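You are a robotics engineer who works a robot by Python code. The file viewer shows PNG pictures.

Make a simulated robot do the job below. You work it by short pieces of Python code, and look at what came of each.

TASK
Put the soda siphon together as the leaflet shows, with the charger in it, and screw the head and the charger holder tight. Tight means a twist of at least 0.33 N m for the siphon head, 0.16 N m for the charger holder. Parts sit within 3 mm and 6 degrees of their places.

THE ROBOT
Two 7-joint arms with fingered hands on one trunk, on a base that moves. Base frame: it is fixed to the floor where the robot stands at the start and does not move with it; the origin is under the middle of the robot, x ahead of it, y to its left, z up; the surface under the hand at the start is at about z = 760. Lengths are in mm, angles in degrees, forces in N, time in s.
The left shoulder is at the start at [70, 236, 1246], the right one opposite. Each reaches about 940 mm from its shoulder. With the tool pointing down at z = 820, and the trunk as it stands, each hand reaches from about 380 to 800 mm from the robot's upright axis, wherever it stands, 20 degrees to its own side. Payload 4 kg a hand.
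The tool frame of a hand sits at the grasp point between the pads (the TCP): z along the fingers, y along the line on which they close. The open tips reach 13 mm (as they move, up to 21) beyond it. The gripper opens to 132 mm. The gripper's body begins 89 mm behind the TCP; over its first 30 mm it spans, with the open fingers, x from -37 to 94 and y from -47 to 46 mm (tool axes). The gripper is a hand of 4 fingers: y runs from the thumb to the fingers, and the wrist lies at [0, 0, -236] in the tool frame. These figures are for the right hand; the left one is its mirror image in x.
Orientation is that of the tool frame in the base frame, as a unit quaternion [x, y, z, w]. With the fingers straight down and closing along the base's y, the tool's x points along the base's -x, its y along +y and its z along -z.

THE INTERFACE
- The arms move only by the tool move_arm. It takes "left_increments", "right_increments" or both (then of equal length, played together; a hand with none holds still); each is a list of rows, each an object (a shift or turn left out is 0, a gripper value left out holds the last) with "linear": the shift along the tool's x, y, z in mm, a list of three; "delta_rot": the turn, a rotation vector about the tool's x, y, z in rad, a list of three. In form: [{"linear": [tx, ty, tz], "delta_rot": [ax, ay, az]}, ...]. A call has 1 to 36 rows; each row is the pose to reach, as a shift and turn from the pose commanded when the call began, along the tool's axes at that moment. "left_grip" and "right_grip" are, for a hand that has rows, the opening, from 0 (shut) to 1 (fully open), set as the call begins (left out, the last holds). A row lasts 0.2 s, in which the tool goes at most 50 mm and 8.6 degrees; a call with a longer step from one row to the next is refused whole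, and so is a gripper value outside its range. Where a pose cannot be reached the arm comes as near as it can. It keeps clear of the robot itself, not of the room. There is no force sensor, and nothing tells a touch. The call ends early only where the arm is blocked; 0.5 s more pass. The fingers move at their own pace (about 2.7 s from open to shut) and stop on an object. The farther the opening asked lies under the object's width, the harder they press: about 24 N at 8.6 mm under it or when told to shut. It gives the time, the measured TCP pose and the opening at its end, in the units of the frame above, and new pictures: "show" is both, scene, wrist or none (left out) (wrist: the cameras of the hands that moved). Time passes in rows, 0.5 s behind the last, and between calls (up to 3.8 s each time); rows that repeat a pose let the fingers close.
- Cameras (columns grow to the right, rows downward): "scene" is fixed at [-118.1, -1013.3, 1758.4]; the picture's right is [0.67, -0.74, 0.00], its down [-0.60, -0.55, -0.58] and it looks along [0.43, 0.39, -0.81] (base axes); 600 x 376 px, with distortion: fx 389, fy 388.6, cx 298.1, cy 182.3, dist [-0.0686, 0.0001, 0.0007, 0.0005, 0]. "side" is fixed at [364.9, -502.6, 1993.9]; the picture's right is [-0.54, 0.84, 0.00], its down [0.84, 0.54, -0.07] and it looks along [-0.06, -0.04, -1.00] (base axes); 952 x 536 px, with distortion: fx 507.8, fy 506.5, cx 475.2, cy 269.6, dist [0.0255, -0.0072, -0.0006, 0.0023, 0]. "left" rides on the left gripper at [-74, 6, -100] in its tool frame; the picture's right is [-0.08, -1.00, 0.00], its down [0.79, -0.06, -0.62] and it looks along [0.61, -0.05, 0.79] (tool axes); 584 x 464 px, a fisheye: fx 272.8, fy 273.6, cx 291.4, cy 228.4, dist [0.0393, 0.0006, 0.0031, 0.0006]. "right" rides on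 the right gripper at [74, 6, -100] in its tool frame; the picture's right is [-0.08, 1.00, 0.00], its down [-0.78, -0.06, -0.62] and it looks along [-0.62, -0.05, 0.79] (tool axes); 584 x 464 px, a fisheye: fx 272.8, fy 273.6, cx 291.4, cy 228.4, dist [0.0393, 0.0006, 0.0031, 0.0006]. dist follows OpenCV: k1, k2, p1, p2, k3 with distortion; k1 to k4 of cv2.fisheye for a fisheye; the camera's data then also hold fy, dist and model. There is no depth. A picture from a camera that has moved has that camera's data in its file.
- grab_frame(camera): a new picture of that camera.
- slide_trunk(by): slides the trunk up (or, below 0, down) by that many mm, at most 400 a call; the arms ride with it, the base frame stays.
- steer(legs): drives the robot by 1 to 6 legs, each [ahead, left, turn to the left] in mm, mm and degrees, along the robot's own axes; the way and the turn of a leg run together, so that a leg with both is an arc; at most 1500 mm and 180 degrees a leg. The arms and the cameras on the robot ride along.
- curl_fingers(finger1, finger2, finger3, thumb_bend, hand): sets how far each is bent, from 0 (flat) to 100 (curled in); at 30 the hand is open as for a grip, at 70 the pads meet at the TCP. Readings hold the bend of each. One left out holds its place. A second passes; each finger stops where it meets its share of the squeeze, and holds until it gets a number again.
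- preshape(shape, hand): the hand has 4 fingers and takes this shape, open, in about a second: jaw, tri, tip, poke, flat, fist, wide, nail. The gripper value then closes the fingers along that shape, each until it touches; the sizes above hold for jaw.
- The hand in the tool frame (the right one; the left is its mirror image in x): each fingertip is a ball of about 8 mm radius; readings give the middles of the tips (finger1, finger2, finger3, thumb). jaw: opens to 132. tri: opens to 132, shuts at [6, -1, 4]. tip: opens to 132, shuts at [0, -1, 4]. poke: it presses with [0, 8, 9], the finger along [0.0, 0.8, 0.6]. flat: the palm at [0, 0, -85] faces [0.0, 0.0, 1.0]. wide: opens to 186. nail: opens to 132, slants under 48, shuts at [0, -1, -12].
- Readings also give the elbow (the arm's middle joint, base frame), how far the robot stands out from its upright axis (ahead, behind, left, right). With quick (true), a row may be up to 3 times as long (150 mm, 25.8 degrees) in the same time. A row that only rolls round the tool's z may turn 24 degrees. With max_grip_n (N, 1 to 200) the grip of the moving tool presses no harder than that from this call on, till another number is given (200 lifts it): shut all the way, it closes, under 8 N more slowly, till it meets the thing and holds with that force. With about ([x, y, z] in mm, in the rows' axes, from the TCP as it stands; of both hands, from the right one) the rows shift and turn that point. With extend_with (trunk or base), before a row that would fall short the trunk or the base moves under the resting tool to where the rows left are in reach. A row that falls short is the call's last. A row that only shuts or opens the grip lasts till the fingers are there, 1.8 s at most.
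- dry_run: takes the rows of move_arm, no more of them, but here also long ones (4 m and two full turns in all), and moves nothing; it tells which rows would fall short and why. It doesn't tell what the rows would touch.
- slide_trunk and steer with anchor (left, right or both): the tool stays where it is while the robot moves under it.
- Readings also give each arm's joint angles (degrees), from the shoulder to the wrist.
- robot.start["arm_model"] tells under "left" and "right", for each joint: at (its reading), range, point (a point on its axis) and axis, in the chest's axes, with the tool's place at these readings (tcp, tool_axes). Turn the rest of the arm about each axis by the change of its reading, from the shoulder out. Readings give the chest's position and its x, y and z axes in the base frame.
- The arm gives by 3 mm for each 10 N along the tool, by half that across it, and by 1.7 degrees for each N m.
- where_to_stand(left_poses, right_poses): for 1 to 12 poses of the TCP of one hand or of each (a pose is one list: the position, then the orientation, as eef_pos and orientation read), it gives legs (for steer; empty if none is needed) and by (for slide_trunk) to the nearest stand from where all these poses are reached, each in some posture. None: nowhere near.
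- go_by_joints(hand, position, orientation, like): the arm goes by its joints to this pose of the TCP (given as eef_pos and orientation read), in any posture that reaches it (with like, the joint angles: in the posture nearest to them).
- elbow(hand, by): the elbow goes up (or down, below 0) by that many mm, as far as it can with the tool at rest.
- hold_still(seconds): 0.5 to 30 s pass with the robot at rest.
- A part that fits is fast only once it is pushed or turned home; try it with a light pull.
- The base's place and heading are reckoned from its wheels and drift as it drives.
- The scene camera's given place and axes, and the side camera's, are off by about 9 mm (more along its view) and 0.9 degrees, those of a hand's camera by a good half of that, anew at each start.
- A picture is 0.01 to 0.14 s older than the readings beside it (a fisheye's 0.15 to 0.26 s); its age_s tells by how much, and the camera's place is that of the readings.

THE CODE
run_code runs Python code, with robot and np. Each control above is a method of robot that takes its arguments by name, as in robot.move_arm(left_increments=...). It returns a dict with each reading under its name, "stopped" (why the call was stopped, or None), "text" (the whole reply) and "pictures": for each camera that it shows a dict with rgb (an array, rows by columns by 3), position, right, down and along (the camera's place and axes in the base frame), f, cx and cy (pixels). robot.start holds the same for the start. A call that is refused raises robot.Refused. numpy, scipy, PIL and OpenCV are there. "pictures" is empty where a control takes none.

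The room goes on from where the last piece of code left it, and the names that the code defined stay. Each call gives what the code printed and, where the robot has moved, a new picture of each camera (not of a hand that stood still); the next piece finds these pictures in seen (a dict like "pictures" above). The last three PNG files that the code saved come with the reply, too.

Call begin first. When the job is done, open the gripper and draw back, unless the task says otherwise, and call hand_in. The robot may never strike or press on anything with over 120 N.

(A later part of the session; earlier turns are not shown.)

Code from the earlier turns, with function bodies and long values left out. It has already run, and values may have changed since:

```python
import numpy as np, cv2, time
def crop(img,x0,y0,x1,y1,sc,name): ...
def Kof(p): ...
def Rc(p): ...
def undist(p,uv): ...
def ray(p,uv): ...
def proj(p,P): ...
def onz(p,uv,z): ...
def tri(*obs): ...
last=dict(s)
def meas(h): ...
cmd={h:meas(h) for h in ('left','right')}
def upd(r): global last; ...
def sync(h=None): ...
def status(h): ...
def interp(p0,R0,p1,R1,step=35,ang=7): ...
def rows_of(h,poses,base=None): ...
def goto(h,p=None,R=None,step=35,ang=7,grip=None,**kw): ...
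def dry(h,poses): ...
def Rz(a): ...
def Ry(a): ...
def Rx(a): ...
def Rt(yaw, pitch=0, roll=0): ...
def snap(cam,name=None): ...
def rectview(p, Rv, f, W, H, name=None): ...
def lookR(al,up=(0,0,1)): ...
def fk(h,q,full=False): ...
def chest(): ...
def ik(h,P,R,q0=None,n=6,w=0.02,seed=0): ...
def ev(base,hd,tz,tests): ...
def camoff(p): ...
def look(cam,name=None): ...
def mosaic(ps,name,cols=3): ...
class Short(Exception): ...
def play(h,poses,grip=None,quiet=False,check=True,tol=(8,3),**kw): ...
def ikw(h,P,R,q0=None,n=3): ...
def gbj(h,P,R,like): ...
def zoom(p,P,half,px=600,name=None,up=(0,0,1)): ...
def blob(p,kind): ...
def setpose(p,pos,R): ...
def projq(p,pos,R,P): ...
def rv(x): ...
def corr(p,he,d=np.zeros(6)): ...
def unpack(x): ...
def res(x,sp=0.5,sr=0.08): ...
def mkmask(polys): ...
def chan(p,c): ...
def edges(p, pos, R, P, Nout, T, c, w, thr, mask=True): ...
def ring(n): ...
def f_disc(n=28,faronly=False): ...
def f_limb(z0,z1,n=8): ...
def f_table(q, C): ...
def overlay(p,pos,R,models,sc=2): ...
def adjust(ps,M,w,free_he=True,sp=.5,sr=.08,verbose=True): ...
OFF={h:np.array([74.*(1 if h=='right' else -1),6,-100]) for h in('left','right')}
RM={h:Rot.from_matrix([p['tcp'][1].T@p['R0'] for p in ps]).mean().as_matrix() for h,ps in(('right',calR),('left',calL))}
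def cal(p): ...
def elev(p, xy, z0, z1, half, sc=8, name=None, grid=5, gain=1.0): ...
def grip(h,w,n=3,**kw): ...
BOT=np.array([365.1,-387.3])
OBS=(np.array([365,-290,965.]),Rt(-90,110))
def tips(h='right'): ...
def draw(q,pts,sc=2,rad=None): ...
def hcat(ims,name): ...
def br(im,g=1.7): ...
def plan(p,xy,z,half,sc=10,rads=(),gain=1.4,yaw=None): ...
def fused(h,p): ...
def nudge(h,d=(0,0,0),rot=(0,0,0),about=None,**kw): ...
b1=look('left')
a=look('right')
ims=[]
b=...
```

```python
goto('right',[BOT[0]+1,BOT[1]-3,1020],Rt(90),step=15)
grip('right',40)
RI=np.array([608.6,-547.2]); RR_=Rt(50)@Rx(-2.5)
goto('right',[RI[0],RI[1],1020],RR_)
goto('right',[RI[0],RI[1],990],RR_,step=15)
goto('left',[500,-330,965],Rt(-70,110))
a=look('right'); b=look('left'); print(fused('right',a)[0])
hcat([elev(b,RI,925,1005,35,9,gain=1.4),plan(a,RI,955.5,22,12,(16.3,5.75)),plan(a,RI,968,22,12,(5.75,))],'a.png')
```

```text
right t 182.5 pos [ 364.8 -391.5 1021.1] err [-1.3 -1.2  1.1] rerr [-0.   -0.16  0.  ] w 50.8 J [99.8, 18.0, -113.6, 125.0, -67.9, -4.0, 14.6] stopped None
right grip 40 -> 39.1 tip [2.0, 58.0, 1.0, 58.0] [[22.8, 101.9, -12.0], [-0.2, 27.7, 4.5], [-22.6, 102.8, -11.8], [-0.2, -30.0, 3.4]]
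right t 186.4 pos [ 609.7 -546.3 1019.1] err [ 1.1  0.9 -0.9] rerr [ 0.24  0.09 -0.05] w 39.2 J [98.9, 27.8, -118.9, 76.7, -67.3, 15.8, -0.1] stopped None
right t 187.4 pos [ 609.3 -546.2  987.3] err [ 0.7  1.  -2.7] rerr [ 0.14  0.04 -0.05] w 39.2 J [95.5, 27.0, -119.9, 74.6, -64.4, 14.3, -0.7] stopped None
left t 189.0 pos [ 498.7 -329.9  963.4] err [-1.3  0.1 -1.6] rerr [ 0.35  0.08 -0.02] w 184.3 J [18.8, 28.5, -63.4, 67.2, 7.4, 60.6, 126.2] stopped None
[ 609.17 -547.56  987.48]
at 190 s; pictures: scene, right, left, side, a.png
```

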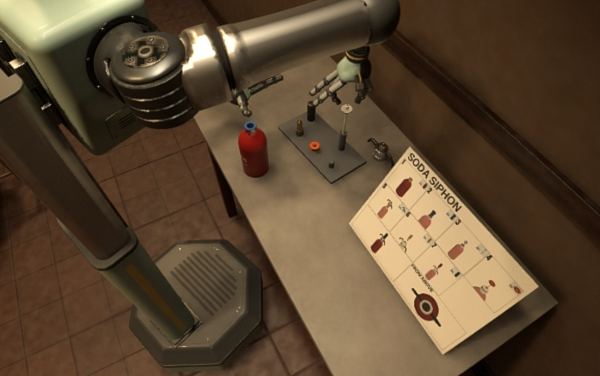

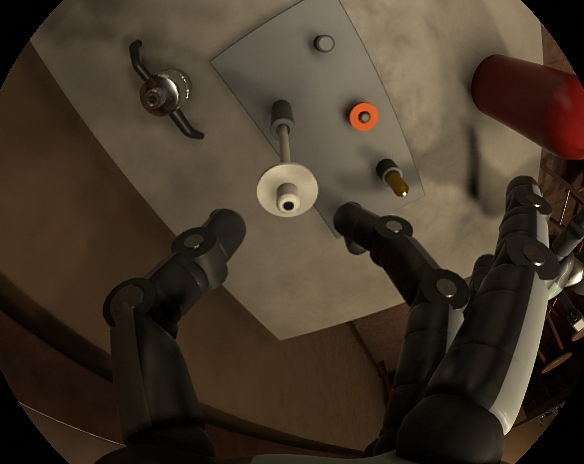

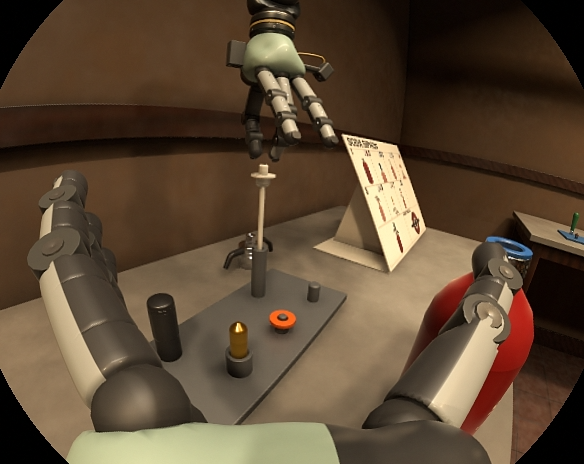

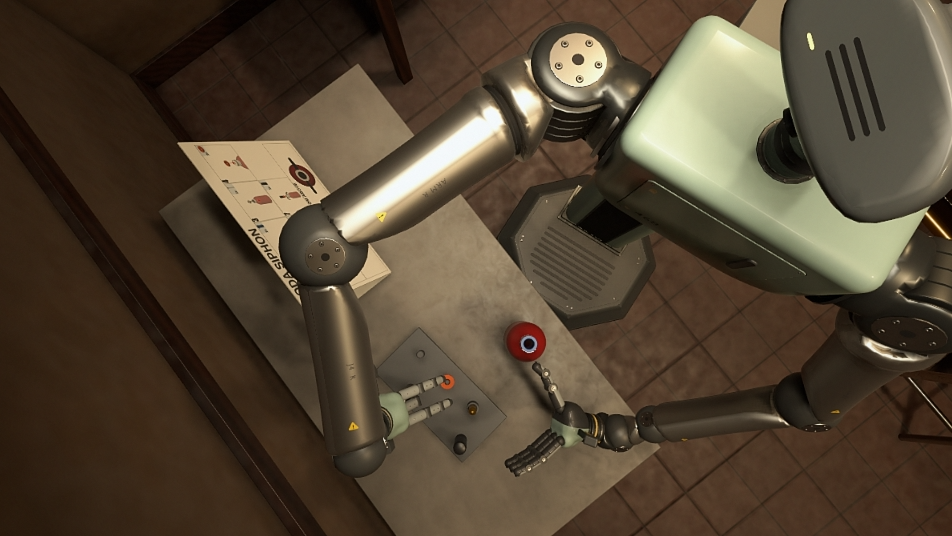

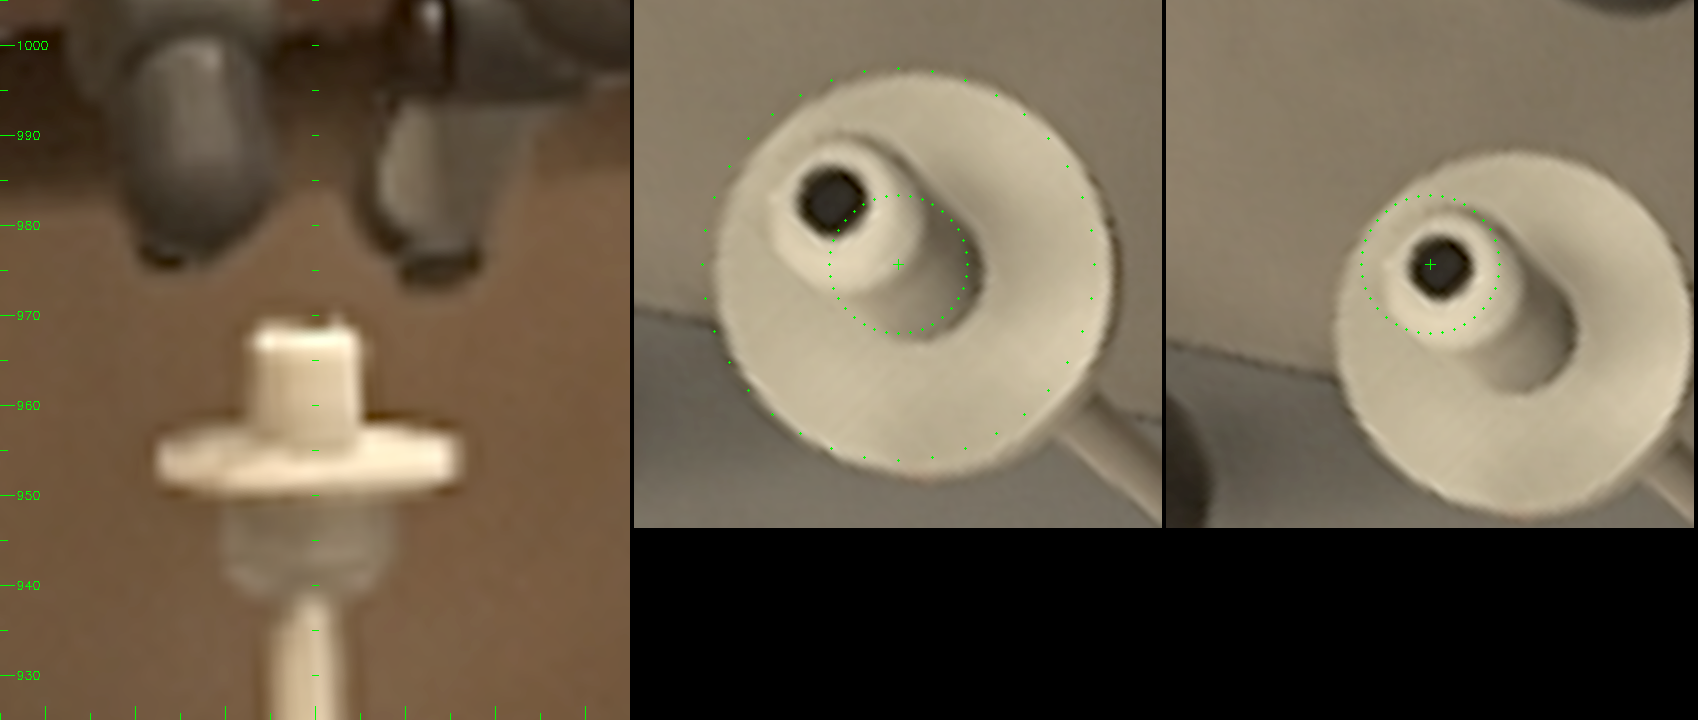

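```python
def camtcp(h,p):
    R2=Rc(p)@RM[h].T; return np.array(p['position'])-R2@OFF[h],R2
print(camtcp('right',a)[0],cmd['right'][0])
grip('right',26)
nudge('right',(-1.0,-0.3,-17),step=4)
a=look('right'); b=look('left'); print(fused('right',a)[0],camtcp('right',a)[0],cmd['right'][0])
hcat([elev(b,RI,925,1005,35,9,gain=1.4),plan(a,RI,955.5,26,11,(16.3,5.75)),plan(a,RI,966,26,11,(5.75,))],'a.png')
```

```text
[ 609.14 -548.71  987.77] [ 608.6 -547.2  990. ]
right grip 26 -> 26.0 tip [2.0, 62.0, 2.0, 62.0] [[22.7, 100.8, -11.4], [-0.4, 20.7, 3.9], [-22.4, 100.5, -10.4], [0.2, -22.7, 2.9]]
right t 193.6 pos [ 607.1 -546.2  972.5] err [-0.5  1.3 -0.5] rerr [ 0.14  0.04 -0.05] w 26.0 J [93.9, 26.8, -120.1, 74.0, -63.2, 13.4, -0.8] stopped None
[ 607.04 -546.51  972.81] [ 606.98 -546.92  972.93] [ 607.6 -547.5  973. ]
at 195 s; pictures: scene, right, side, a.png
```

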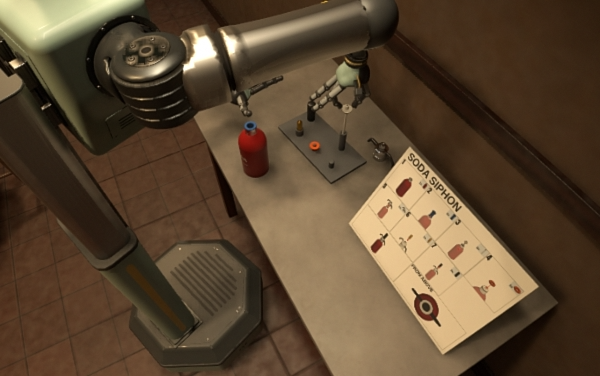

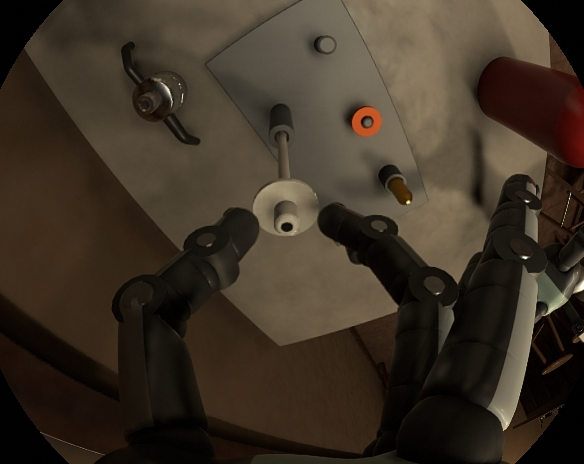

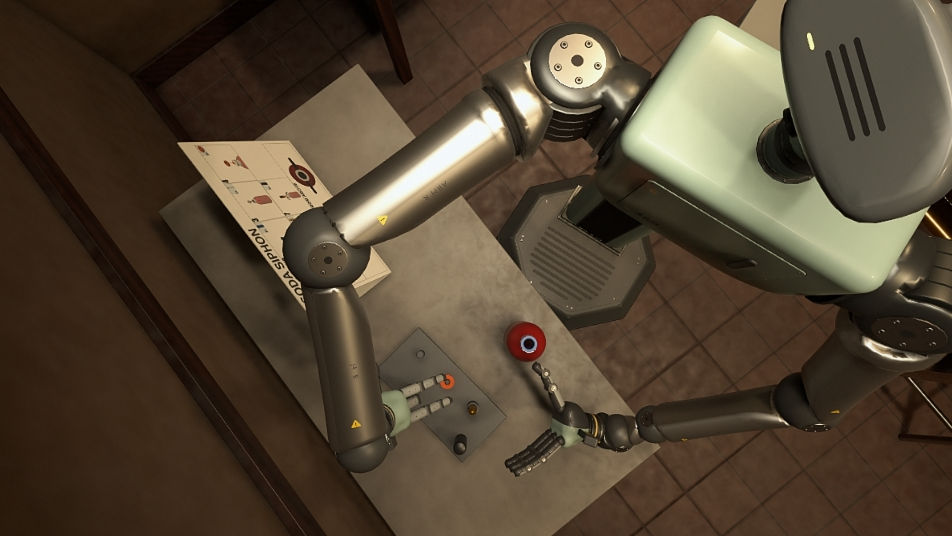

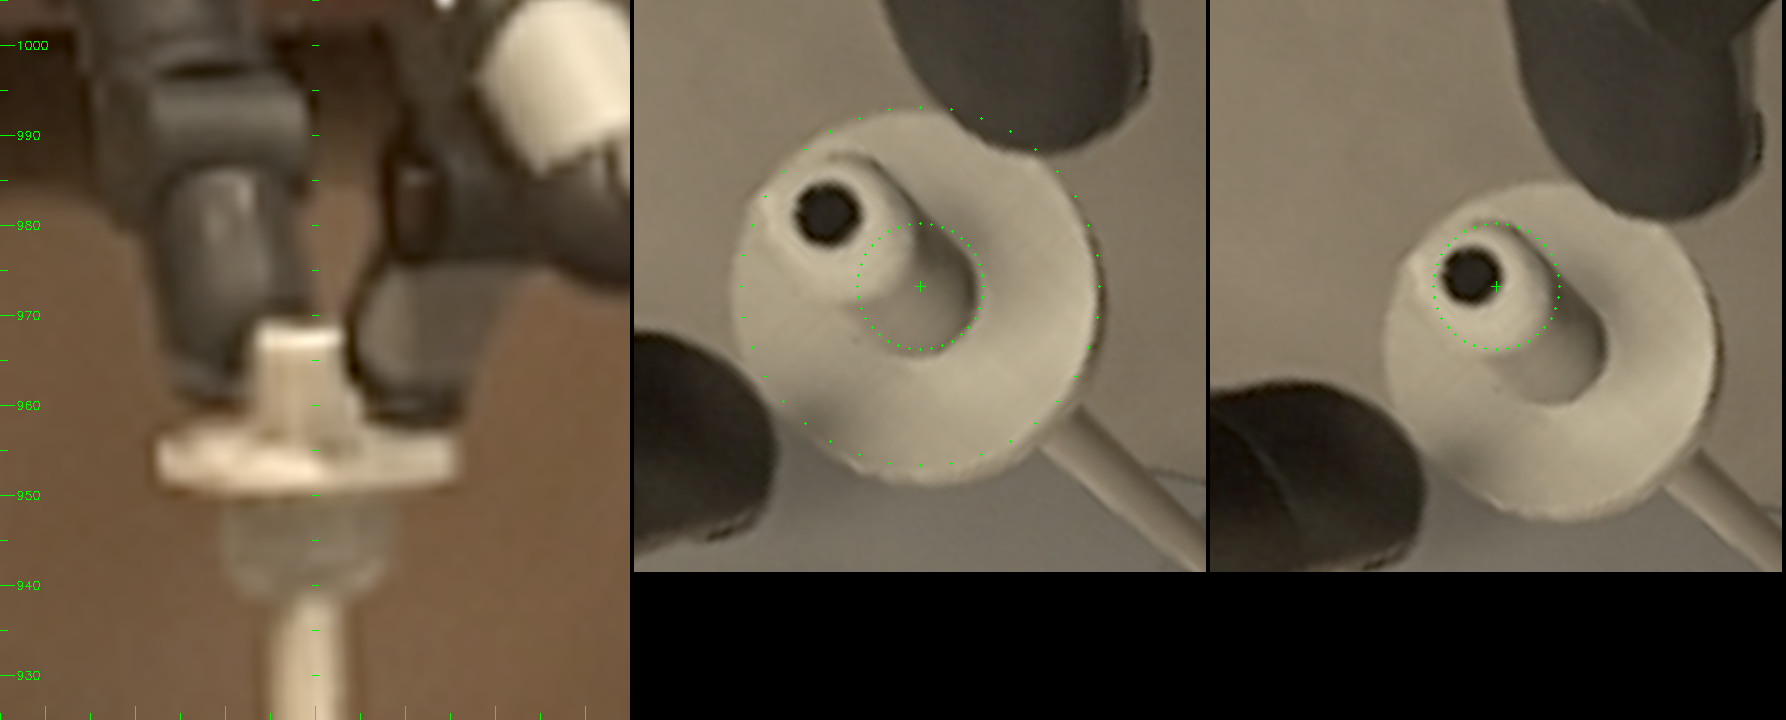

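```python
nudge('right',(1.6,0,-3.7),step=2)
a0=look('right'); print(fused('right',a0)[0],camtcp('right',a0)[0],cmd['right'][0])
grip('right',17,n=2)
a1=look('right'); b=look('left')
hcat([elev(b,RI,925,1005,35,9,gain=1.4),plan(a1,RI,955.5,26,11,(16.3,5.75)),plan(a1,RI,965,26,11,(5.75,))],'a.png')
```

```text
right t 195.4 pos [ 609.8 -546.8  968.7] err [ 0.6  0.7 -0.6] rerr [ 0.14  0.04 -0.05] w 26.0 J [93.4, 26.4, -120.2, 73.1, -62.9, 13.5, -1.2] stopped None
[ 609.56 -547.61  969.05] [ 609.22 -548.52  969.19] [ 609.2 -547.5  969.3]
right grip 17 -> 17.3 tip [1.0, 65.0, 5.0, 65.0] [[22.3, 102.1, -11.8], [0.4, 17.2, 5.6], [-22.9, 97.9, -8.6], [0.0, -19.0, 3.7]]
at 199 s; pictures: scene, right, side, a.png
```

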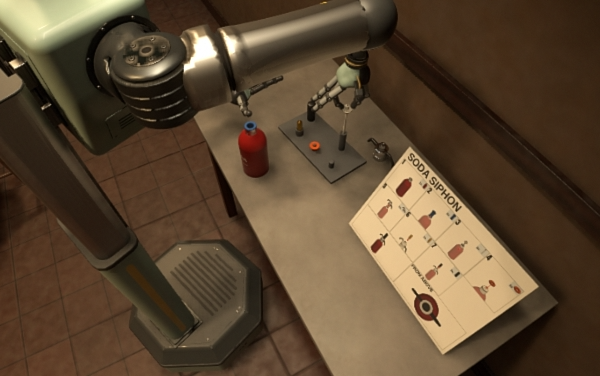

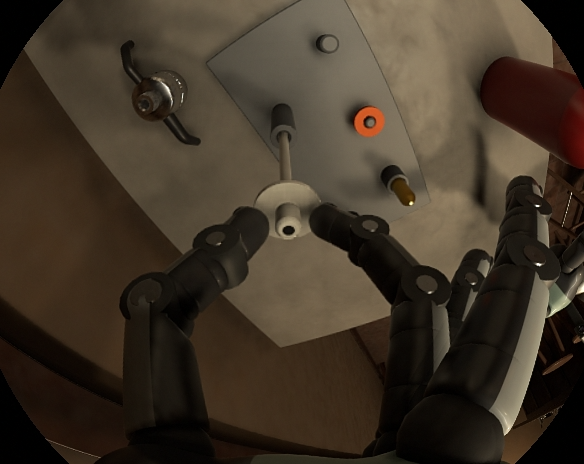

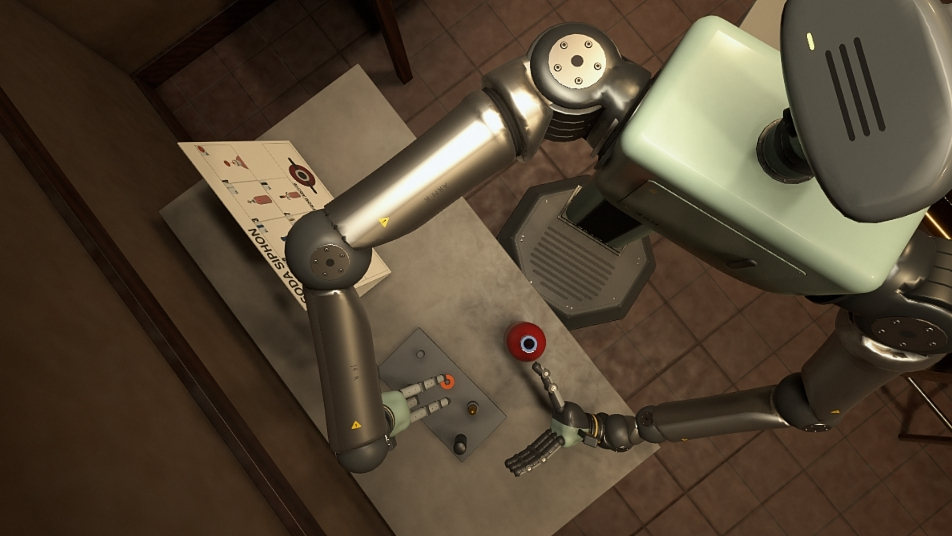

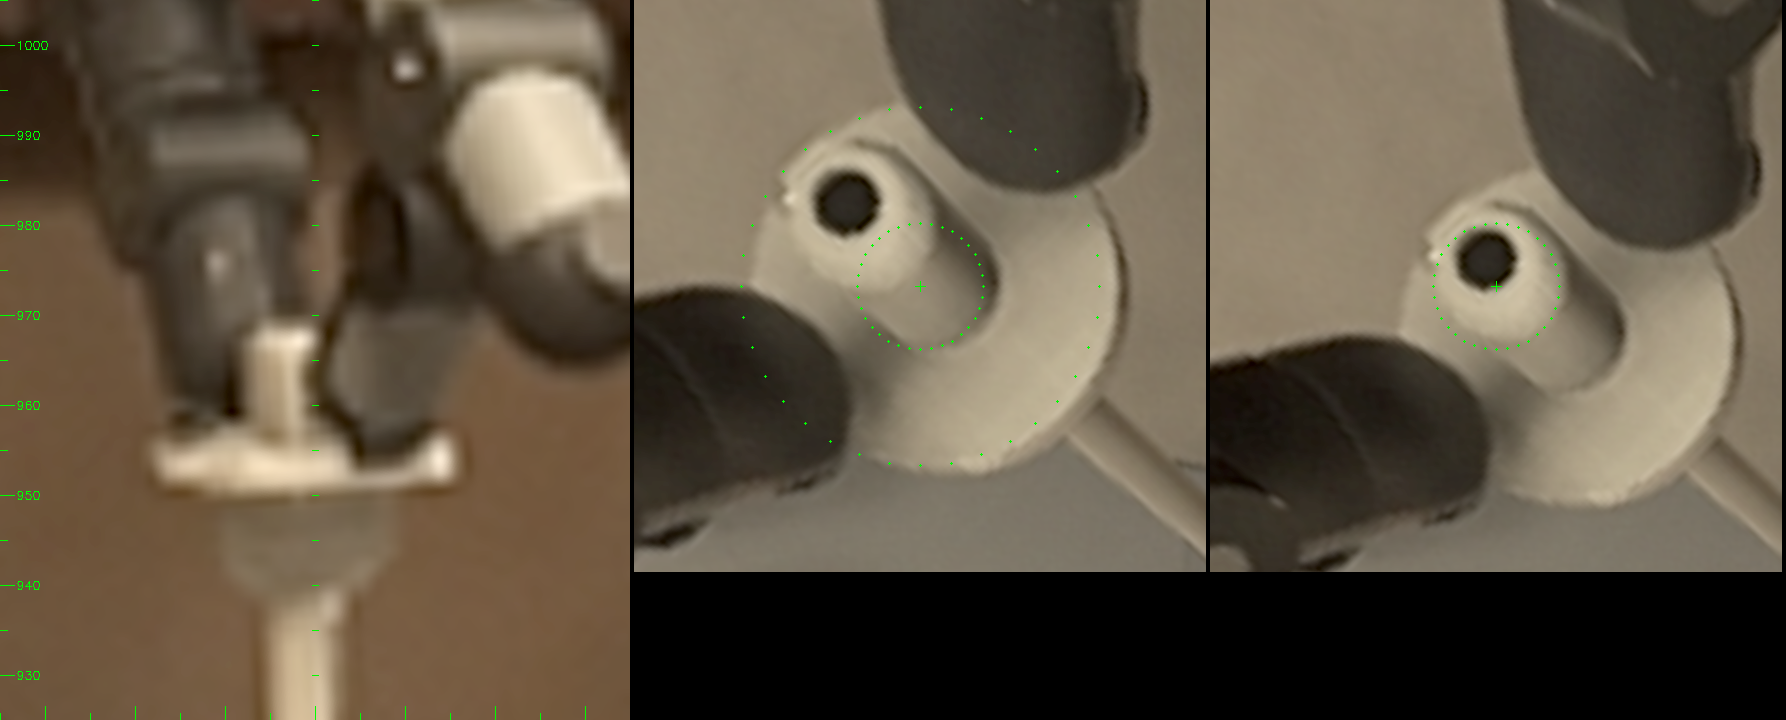

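```python
nudge('right',(0.4,0.6,0.2),step=2)
grip('right',0,n=6,max_grip_n=7)
a0=look('right'); b0=look('left')
nudge('right',(0,0,12),step=3)
a1=look('right'); b=look('left')
hcat([elev(b0,RI,925,1005,25,9,gain=1.4),elev(b,RI,925,1005,25,9,gain=1.4)]+[br(cv2.resize(x['rgb'][140:280,235:345],None,fx=4,fy=4,interpolation=cv2.INTER_CUBIC)) for x in(a0,a1)],'a.png')
```

```text
right t 199.2 pos [ 608.2 -546.7  969.8] err [-1.4  0.2  0.3] rerr [ 0.14  0.04 -0.05] w 16.8 J [93.4, 26.2, -120.2, 72.9, -63.0, 13.6, -1.2] stopped None
right grip 0 -> 9.1 tip [19.0, 68.0, 16.0, 67.0] [[23.3, 84.7, 1.0], [-0.1, 11.0, 5.2], [-22.7, 87.2, -0.4], [0.2, -15.4, 2.9]]
right t 203.4 pos [ 610.  -546.7  981.2] err [ 0.4  0.2 -0.3] rerr [ 0.19 -0.07  0.05] w 8.4 J [94.6, 26.8, -119.7, 74.0, -64.0, 13.8, -0.9] stopped None
at 204 s; pictures: scene, right, side, a.png
```

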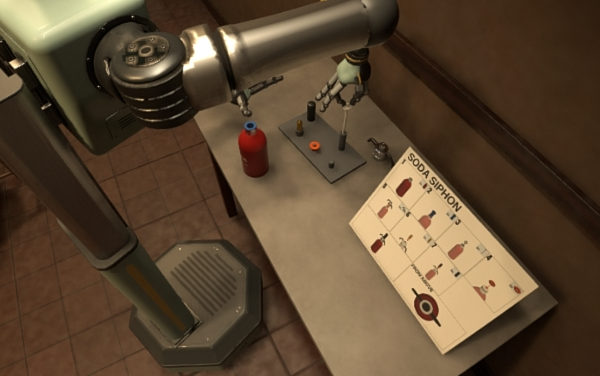

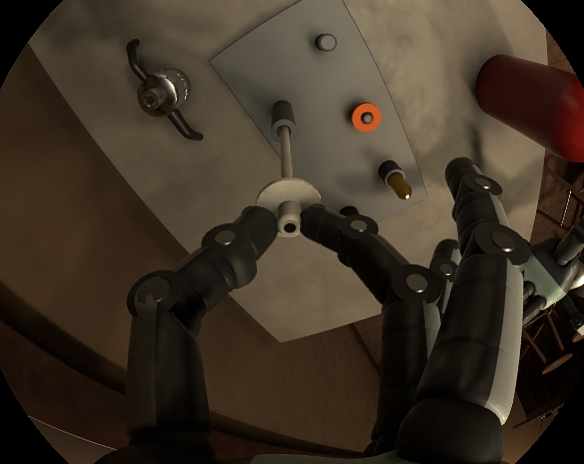

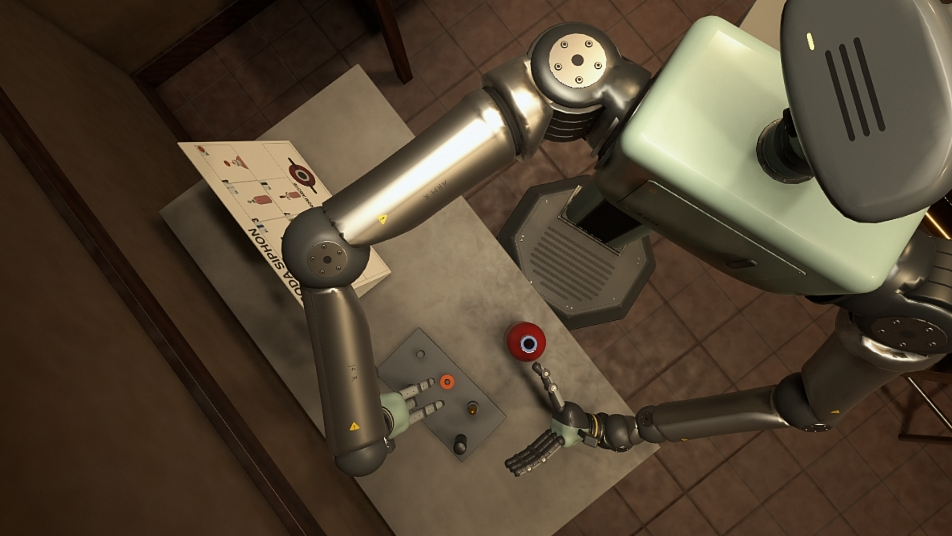

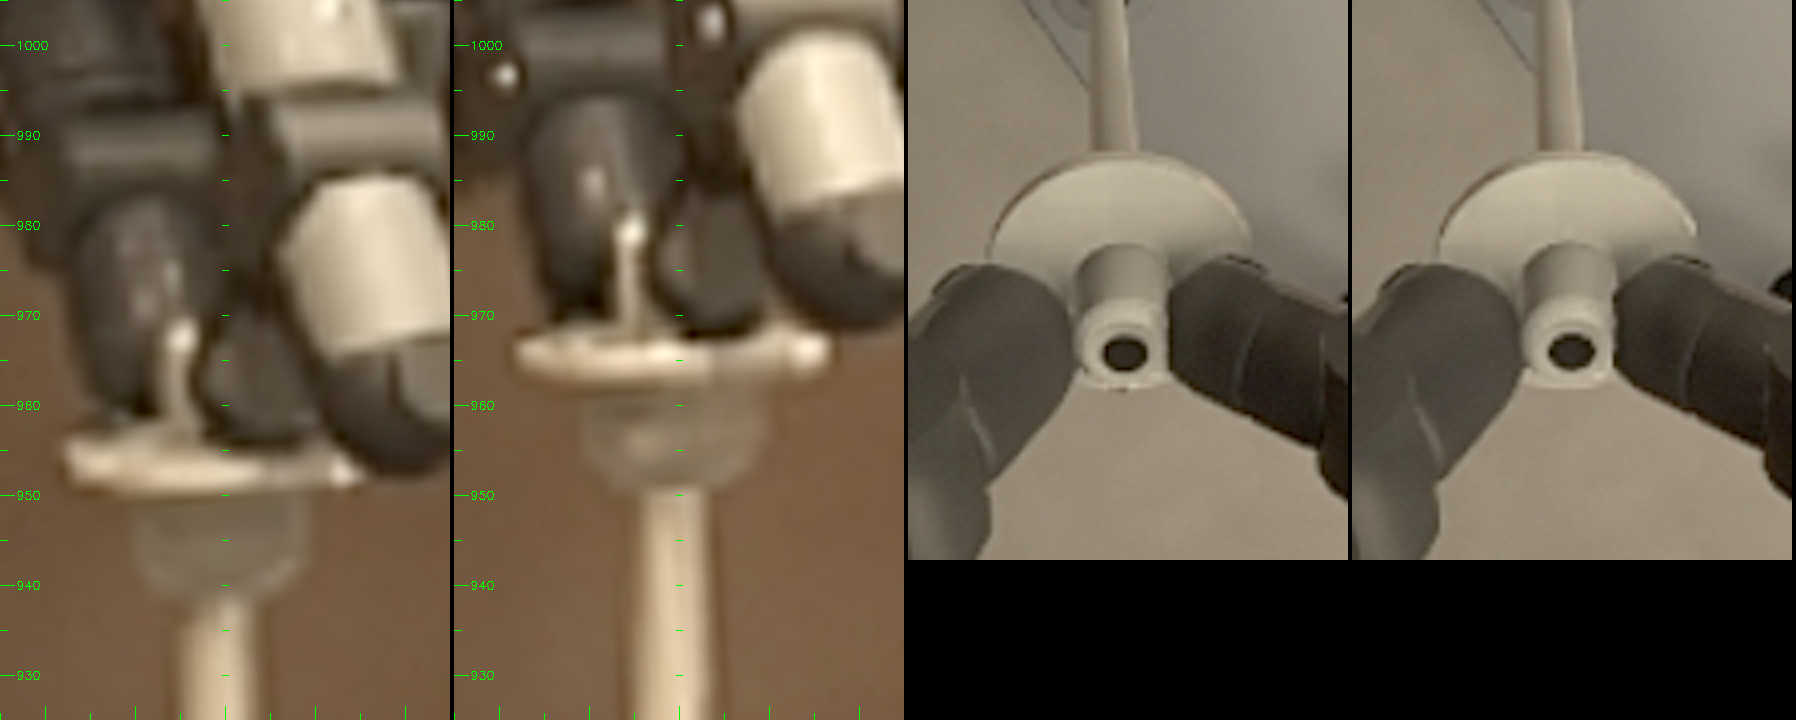

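```python
nudge('right',(0,0,90),step=8)
a=look('right'); b=look('left'); print(fused('right',a)[0],last['right_width'])
hcat([elev(b,RI,830,1080,30,4,gain=1.4),elev(a,RI,830,1080,30,4,gain=1.4)],'a.png')
```

```text
right t 207.2 pos [ 610.2 -547.9 1072. ] err [ 0.6 -1.   0.5] rerr [ 0.19 -0.07 -0.05] w 8.0 J [104.6, 28.7, -118.3, 79.2, -71.1, 19.0, 0.4] stopped None
[ 610.41 -547.23 1071.3 ] 8.0
at 208 s; pictures: scene, right, side, a.png
```

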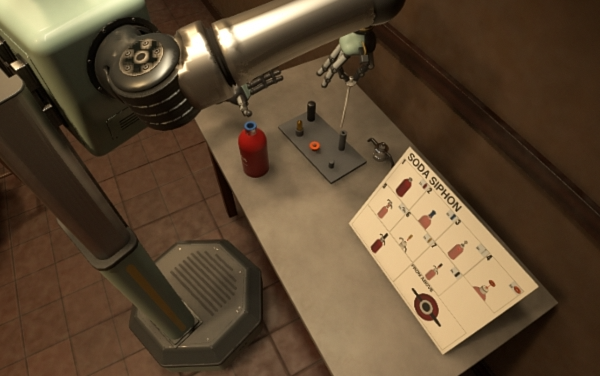

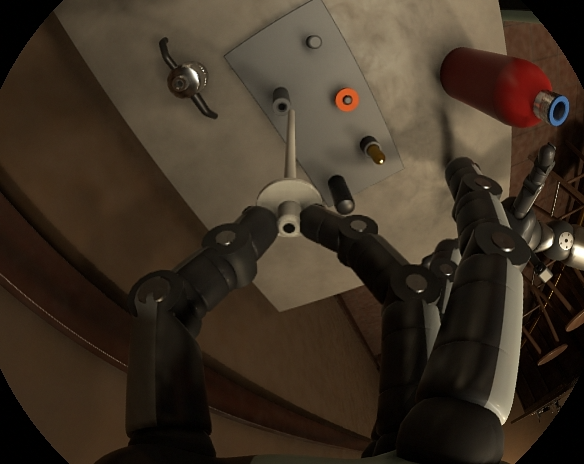

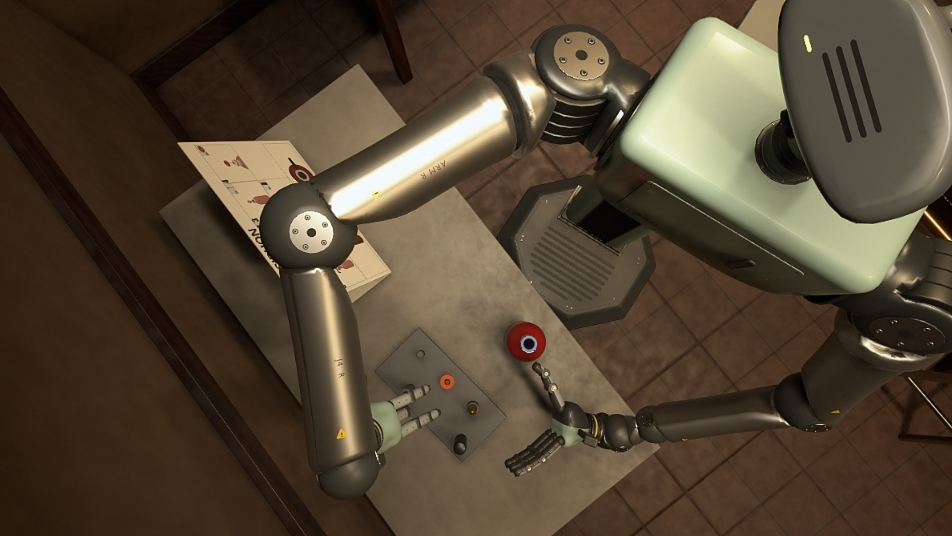

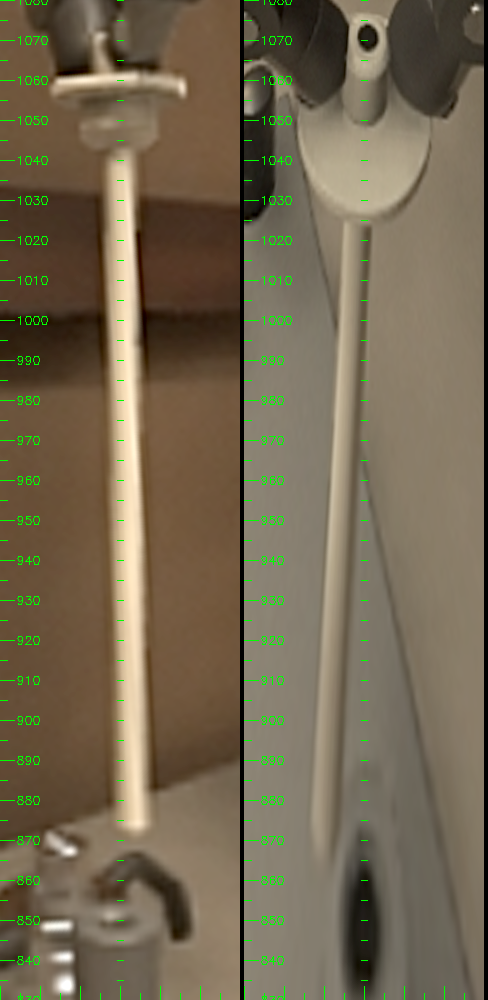

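```python
goto('left',[480,-270,975],Rt(-75,110)); goto('left',[365,-260,965],OBS[1]); goto('left',*OBS)
goto('right',[600,-540,1175],Rt(50)@Rx(0.9),step=20)
goto('right',[BOT[0],BOT[1],1175],Rt(90)@Rx(0.9),step=18,ang=5)
a=look('right'); b=look('left'); print(fused('right',a)[0],last['right_width'])
hcat([elev(b,BOT,930,1140,30,4.5,gain=1.4),elev(a,BOT,900,1185,30,3.5,gain=1.4),plan(a,BOT,957.7,30,10,(16.5,11))],'a.png')
```

```text
left t 209.0 pos [ 476.7 -269.7  975.5] err [-3.3  0.3  0.5] rerr [0.26 0.02 0.17] w 184.3 J [19.4, 36.7, -65.1, 70.5, 8.7, 66.8, 131.3] stopped None
left t 210.2 pos [ 362.6 -259.2  964. ] err [-2.4  0.8 -1. ] rerr [-0.04  0.29  0.3 ] w 184.3 J [20.7, 43.9, -76.9, 76.6, 3.5, 75.4, 124.6] stopped None
left t 210.9 pos [ 364.4 -289.3  965.1] err [-0.6  0.7  0.1] rerr [-0.04  0.15  0.21] w 184.3 J [21.4, 41.4, -77.6, 77.1, 2.8, 72.4, 123.6] stopped None
right t 212.7 pos [ 601.2 -539.9 1175.9] err [1.2 0.1 0.9] rerr [0.   0.3  0.05] w 8.3 J [119.0, 27.0, -122.3, 85.5, -74.1, 26.1, 5.1] stopped None
right t 216.5 pos [ 365.9 -387.3 1175.8] err [0.8 0.  0.8] rerr [0.24 0.33 0.16] w 8.3 J [122.9, 21.1, -105.3, 130.7, -67.6, 20.5, 19.9] stopped None
[ 366.06 -386.26 1175.93] 8.3
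at 218 s; pictures: scene, right, left, side, a.png
```

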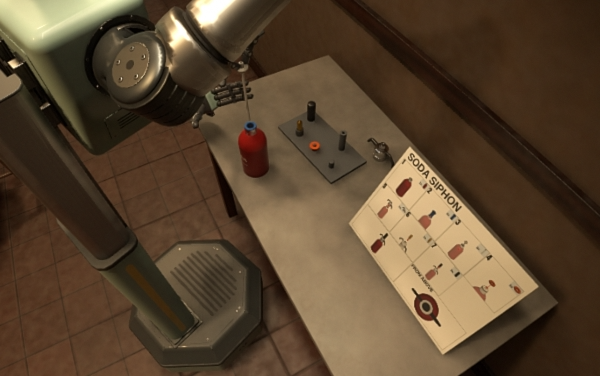

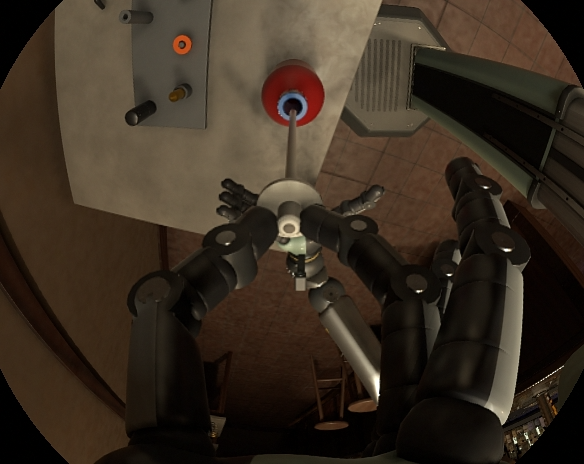

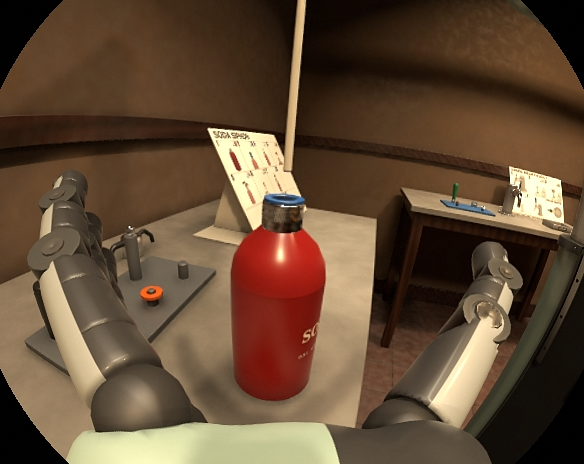

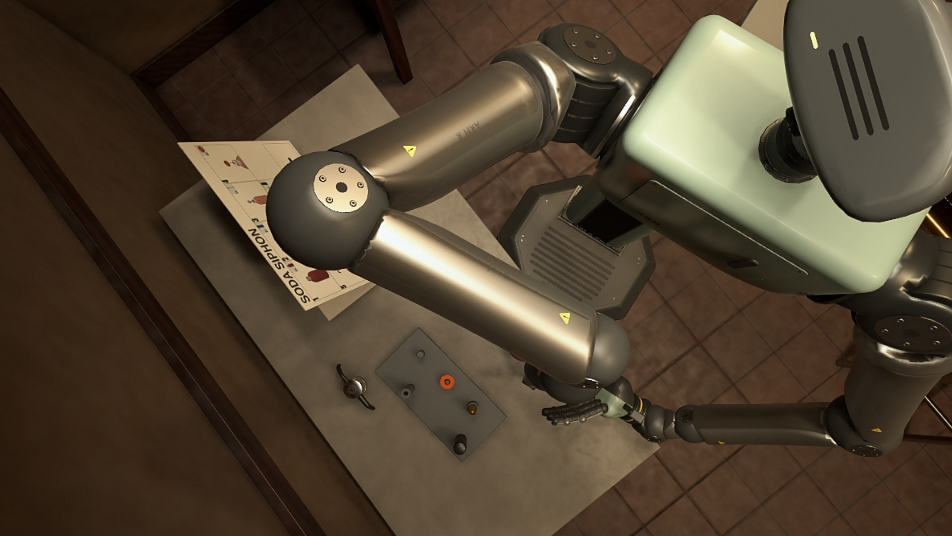

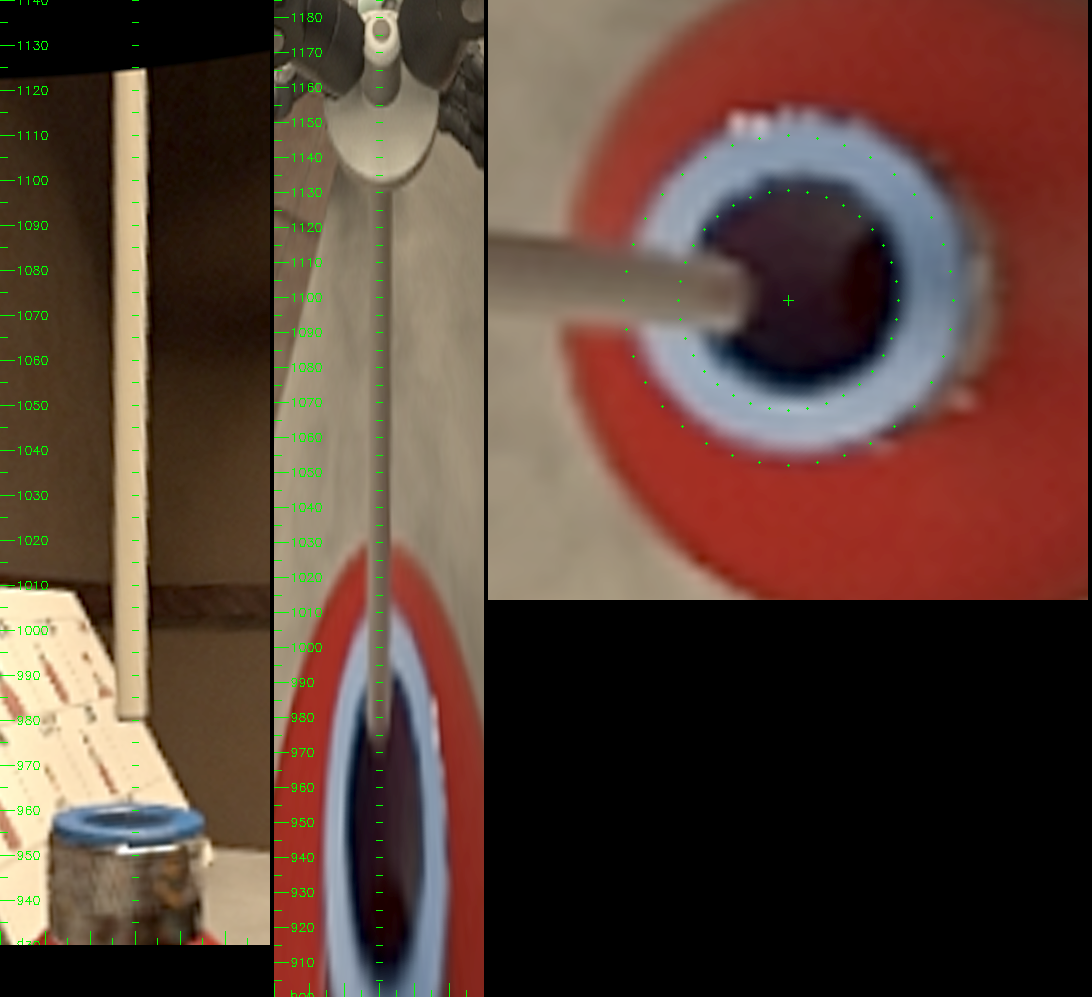

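```python
nudge('right',(0.8,-1.8,-15),step=5)
nudge('right',(0,0,-60),step=8)
b0=look('left')
nudge('right',(0,0,-106),step=10)
a=look('right'); b=look('left'); print(fused('right',a)[0],last['right_width'])
hcat([elev(b0,BOT,930,1110,30,4.5,gain=1.4),elev(b,BOT,930,1010,30,9,gain=1.4),plan(a,BOT,957.7,28,9,(16.5,11)),plan(a,BOT,981.5,28,9,(16.5,5.75))],'a.png')
```

```text
right t 219.4 pos [ 365.6 -389.  1161. ] err [-0.3  0.1  1. ] rerr [-0.16  0.09  0.16] w 8.2 J [121.4, 20.8, -106.6, 131.2, -67.5, 17.9, 20.0] stopped None
right t 221.5 pos [ 364.5 -388.3 1100.9] err [-1.4  0.8  0.9] rerr [-0.16  0.09  0.16] w 8.2 J [114.6, 18.1, -112.1, 130.2, -65.0, 8.3, 19.7] stopped None
right t 224.5 pos [ 365.3 -388.5  995.3] err [-0.6  0.6  1.3] rerr [-0.24  0.17  0.16] w 7.8 J [101.8, 14.0, -121.5, 123.6, -60.3, -6.3, 15.1] stopped None
[ 365.73 -388.39  994.51] 7.8
at 226 s; pictures: scene, right, side, a.png
```

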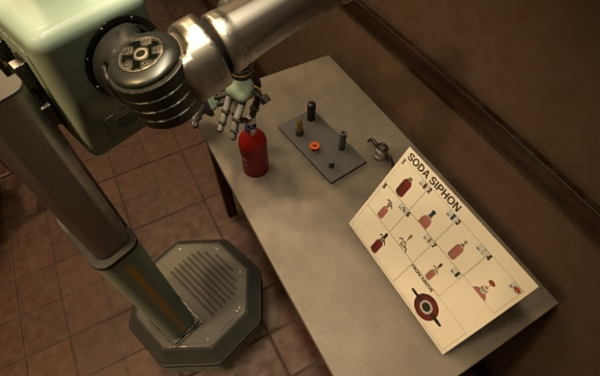

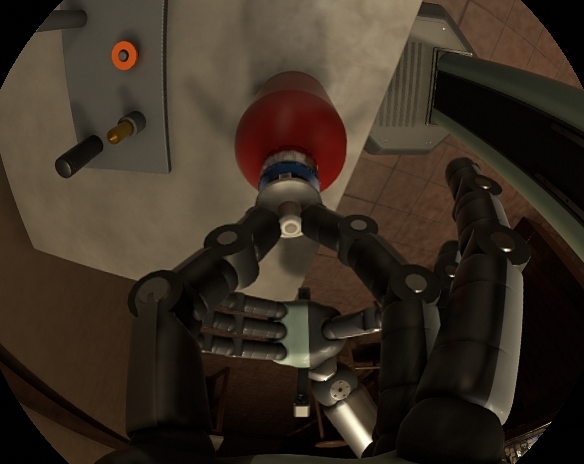

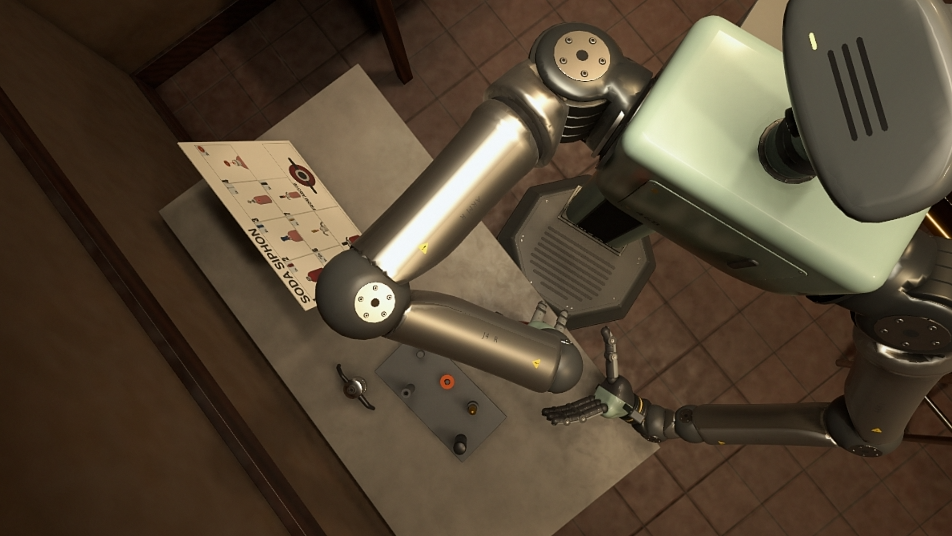

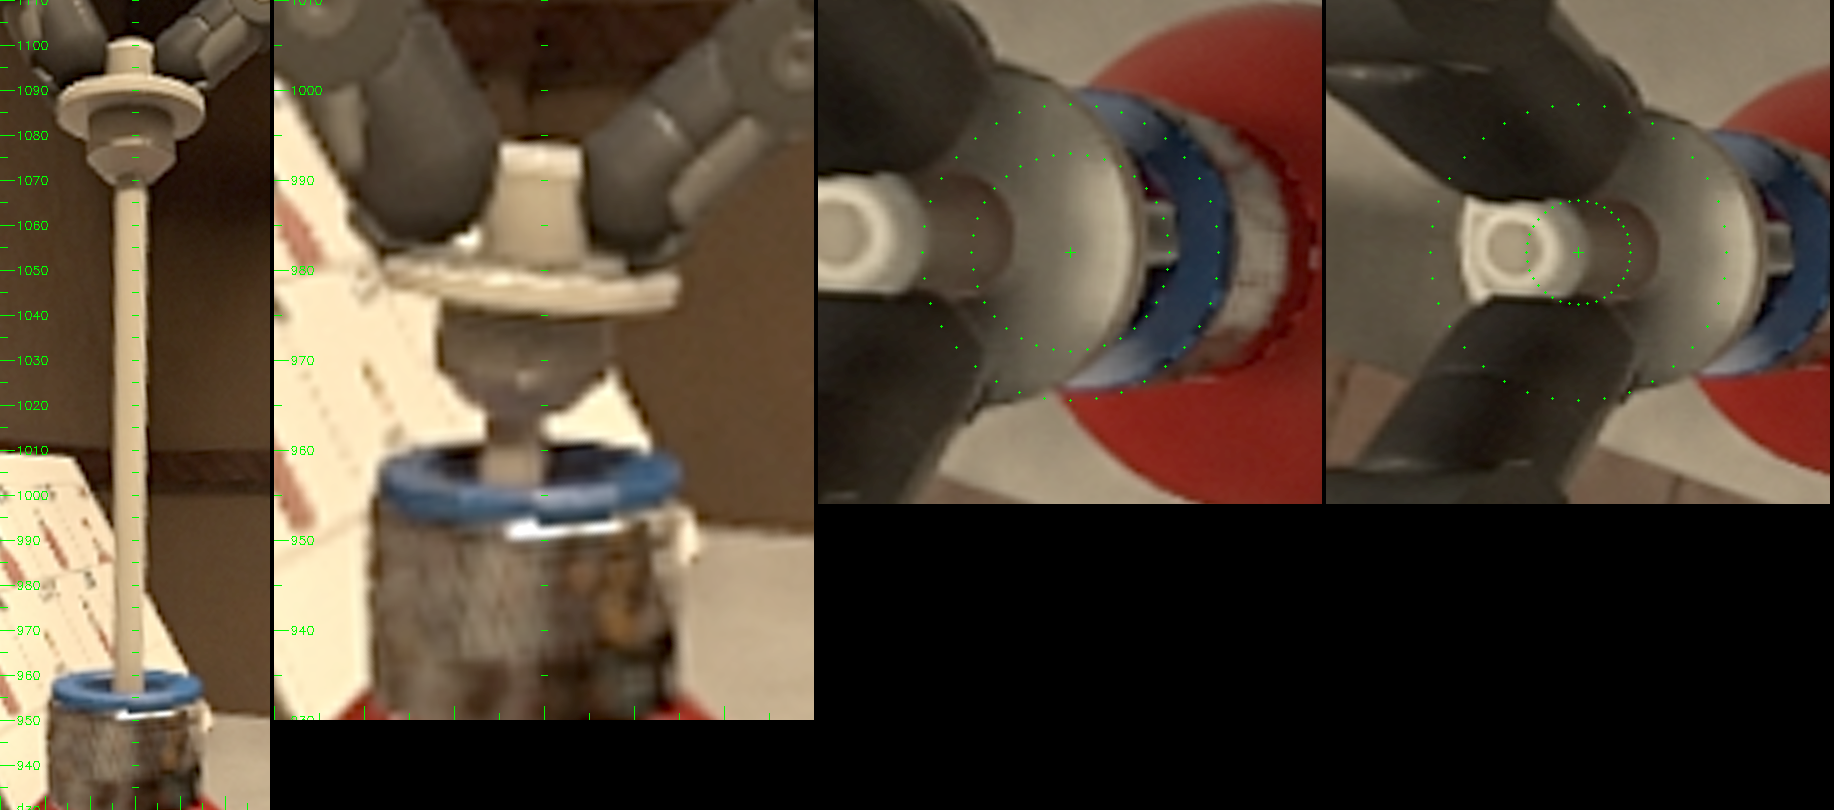

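```python
nudge('right',(0.3,1.0,-2),(0,3,0),step=2,ang=1.5)
b0=look('left')
nudge('right',(0,0,-9),step=2)
a=look('right'); b=look('left'); print(fused('right',a)[0],last['right_width'])
hcat([elev(b0,BOT,930,1010,30,9,gain=1.4),elev(b,BOT,930,1010,30,9,gain=1.4),plan(a,BOT,969,28,9,(16.5,5.75))],'a.png')
```

```text
right t 226.4 pos [ 366.9 -386.6  992.9] err [0.7 1.5 0.9] rerr [0.16 0.17 0.16] w 6.6 J [101.2, 15.0, -121.2, 121.4, -59.6, -2.8, 12.2] stopped None
right t 228.3 pos [ 366.3 -388.2  983.1] err [ 0.1 -0.1  0.1] rerr [0.16 0.17 0.16] w 6.6 J [100.0, 14.7, -121.9, 120.5, -59.1, -3.9, 11.6] stopped None
[ 366.27 -387.99  983.2 ] 6.6
at 229 s; pictures: scene, right, side, a.png
```

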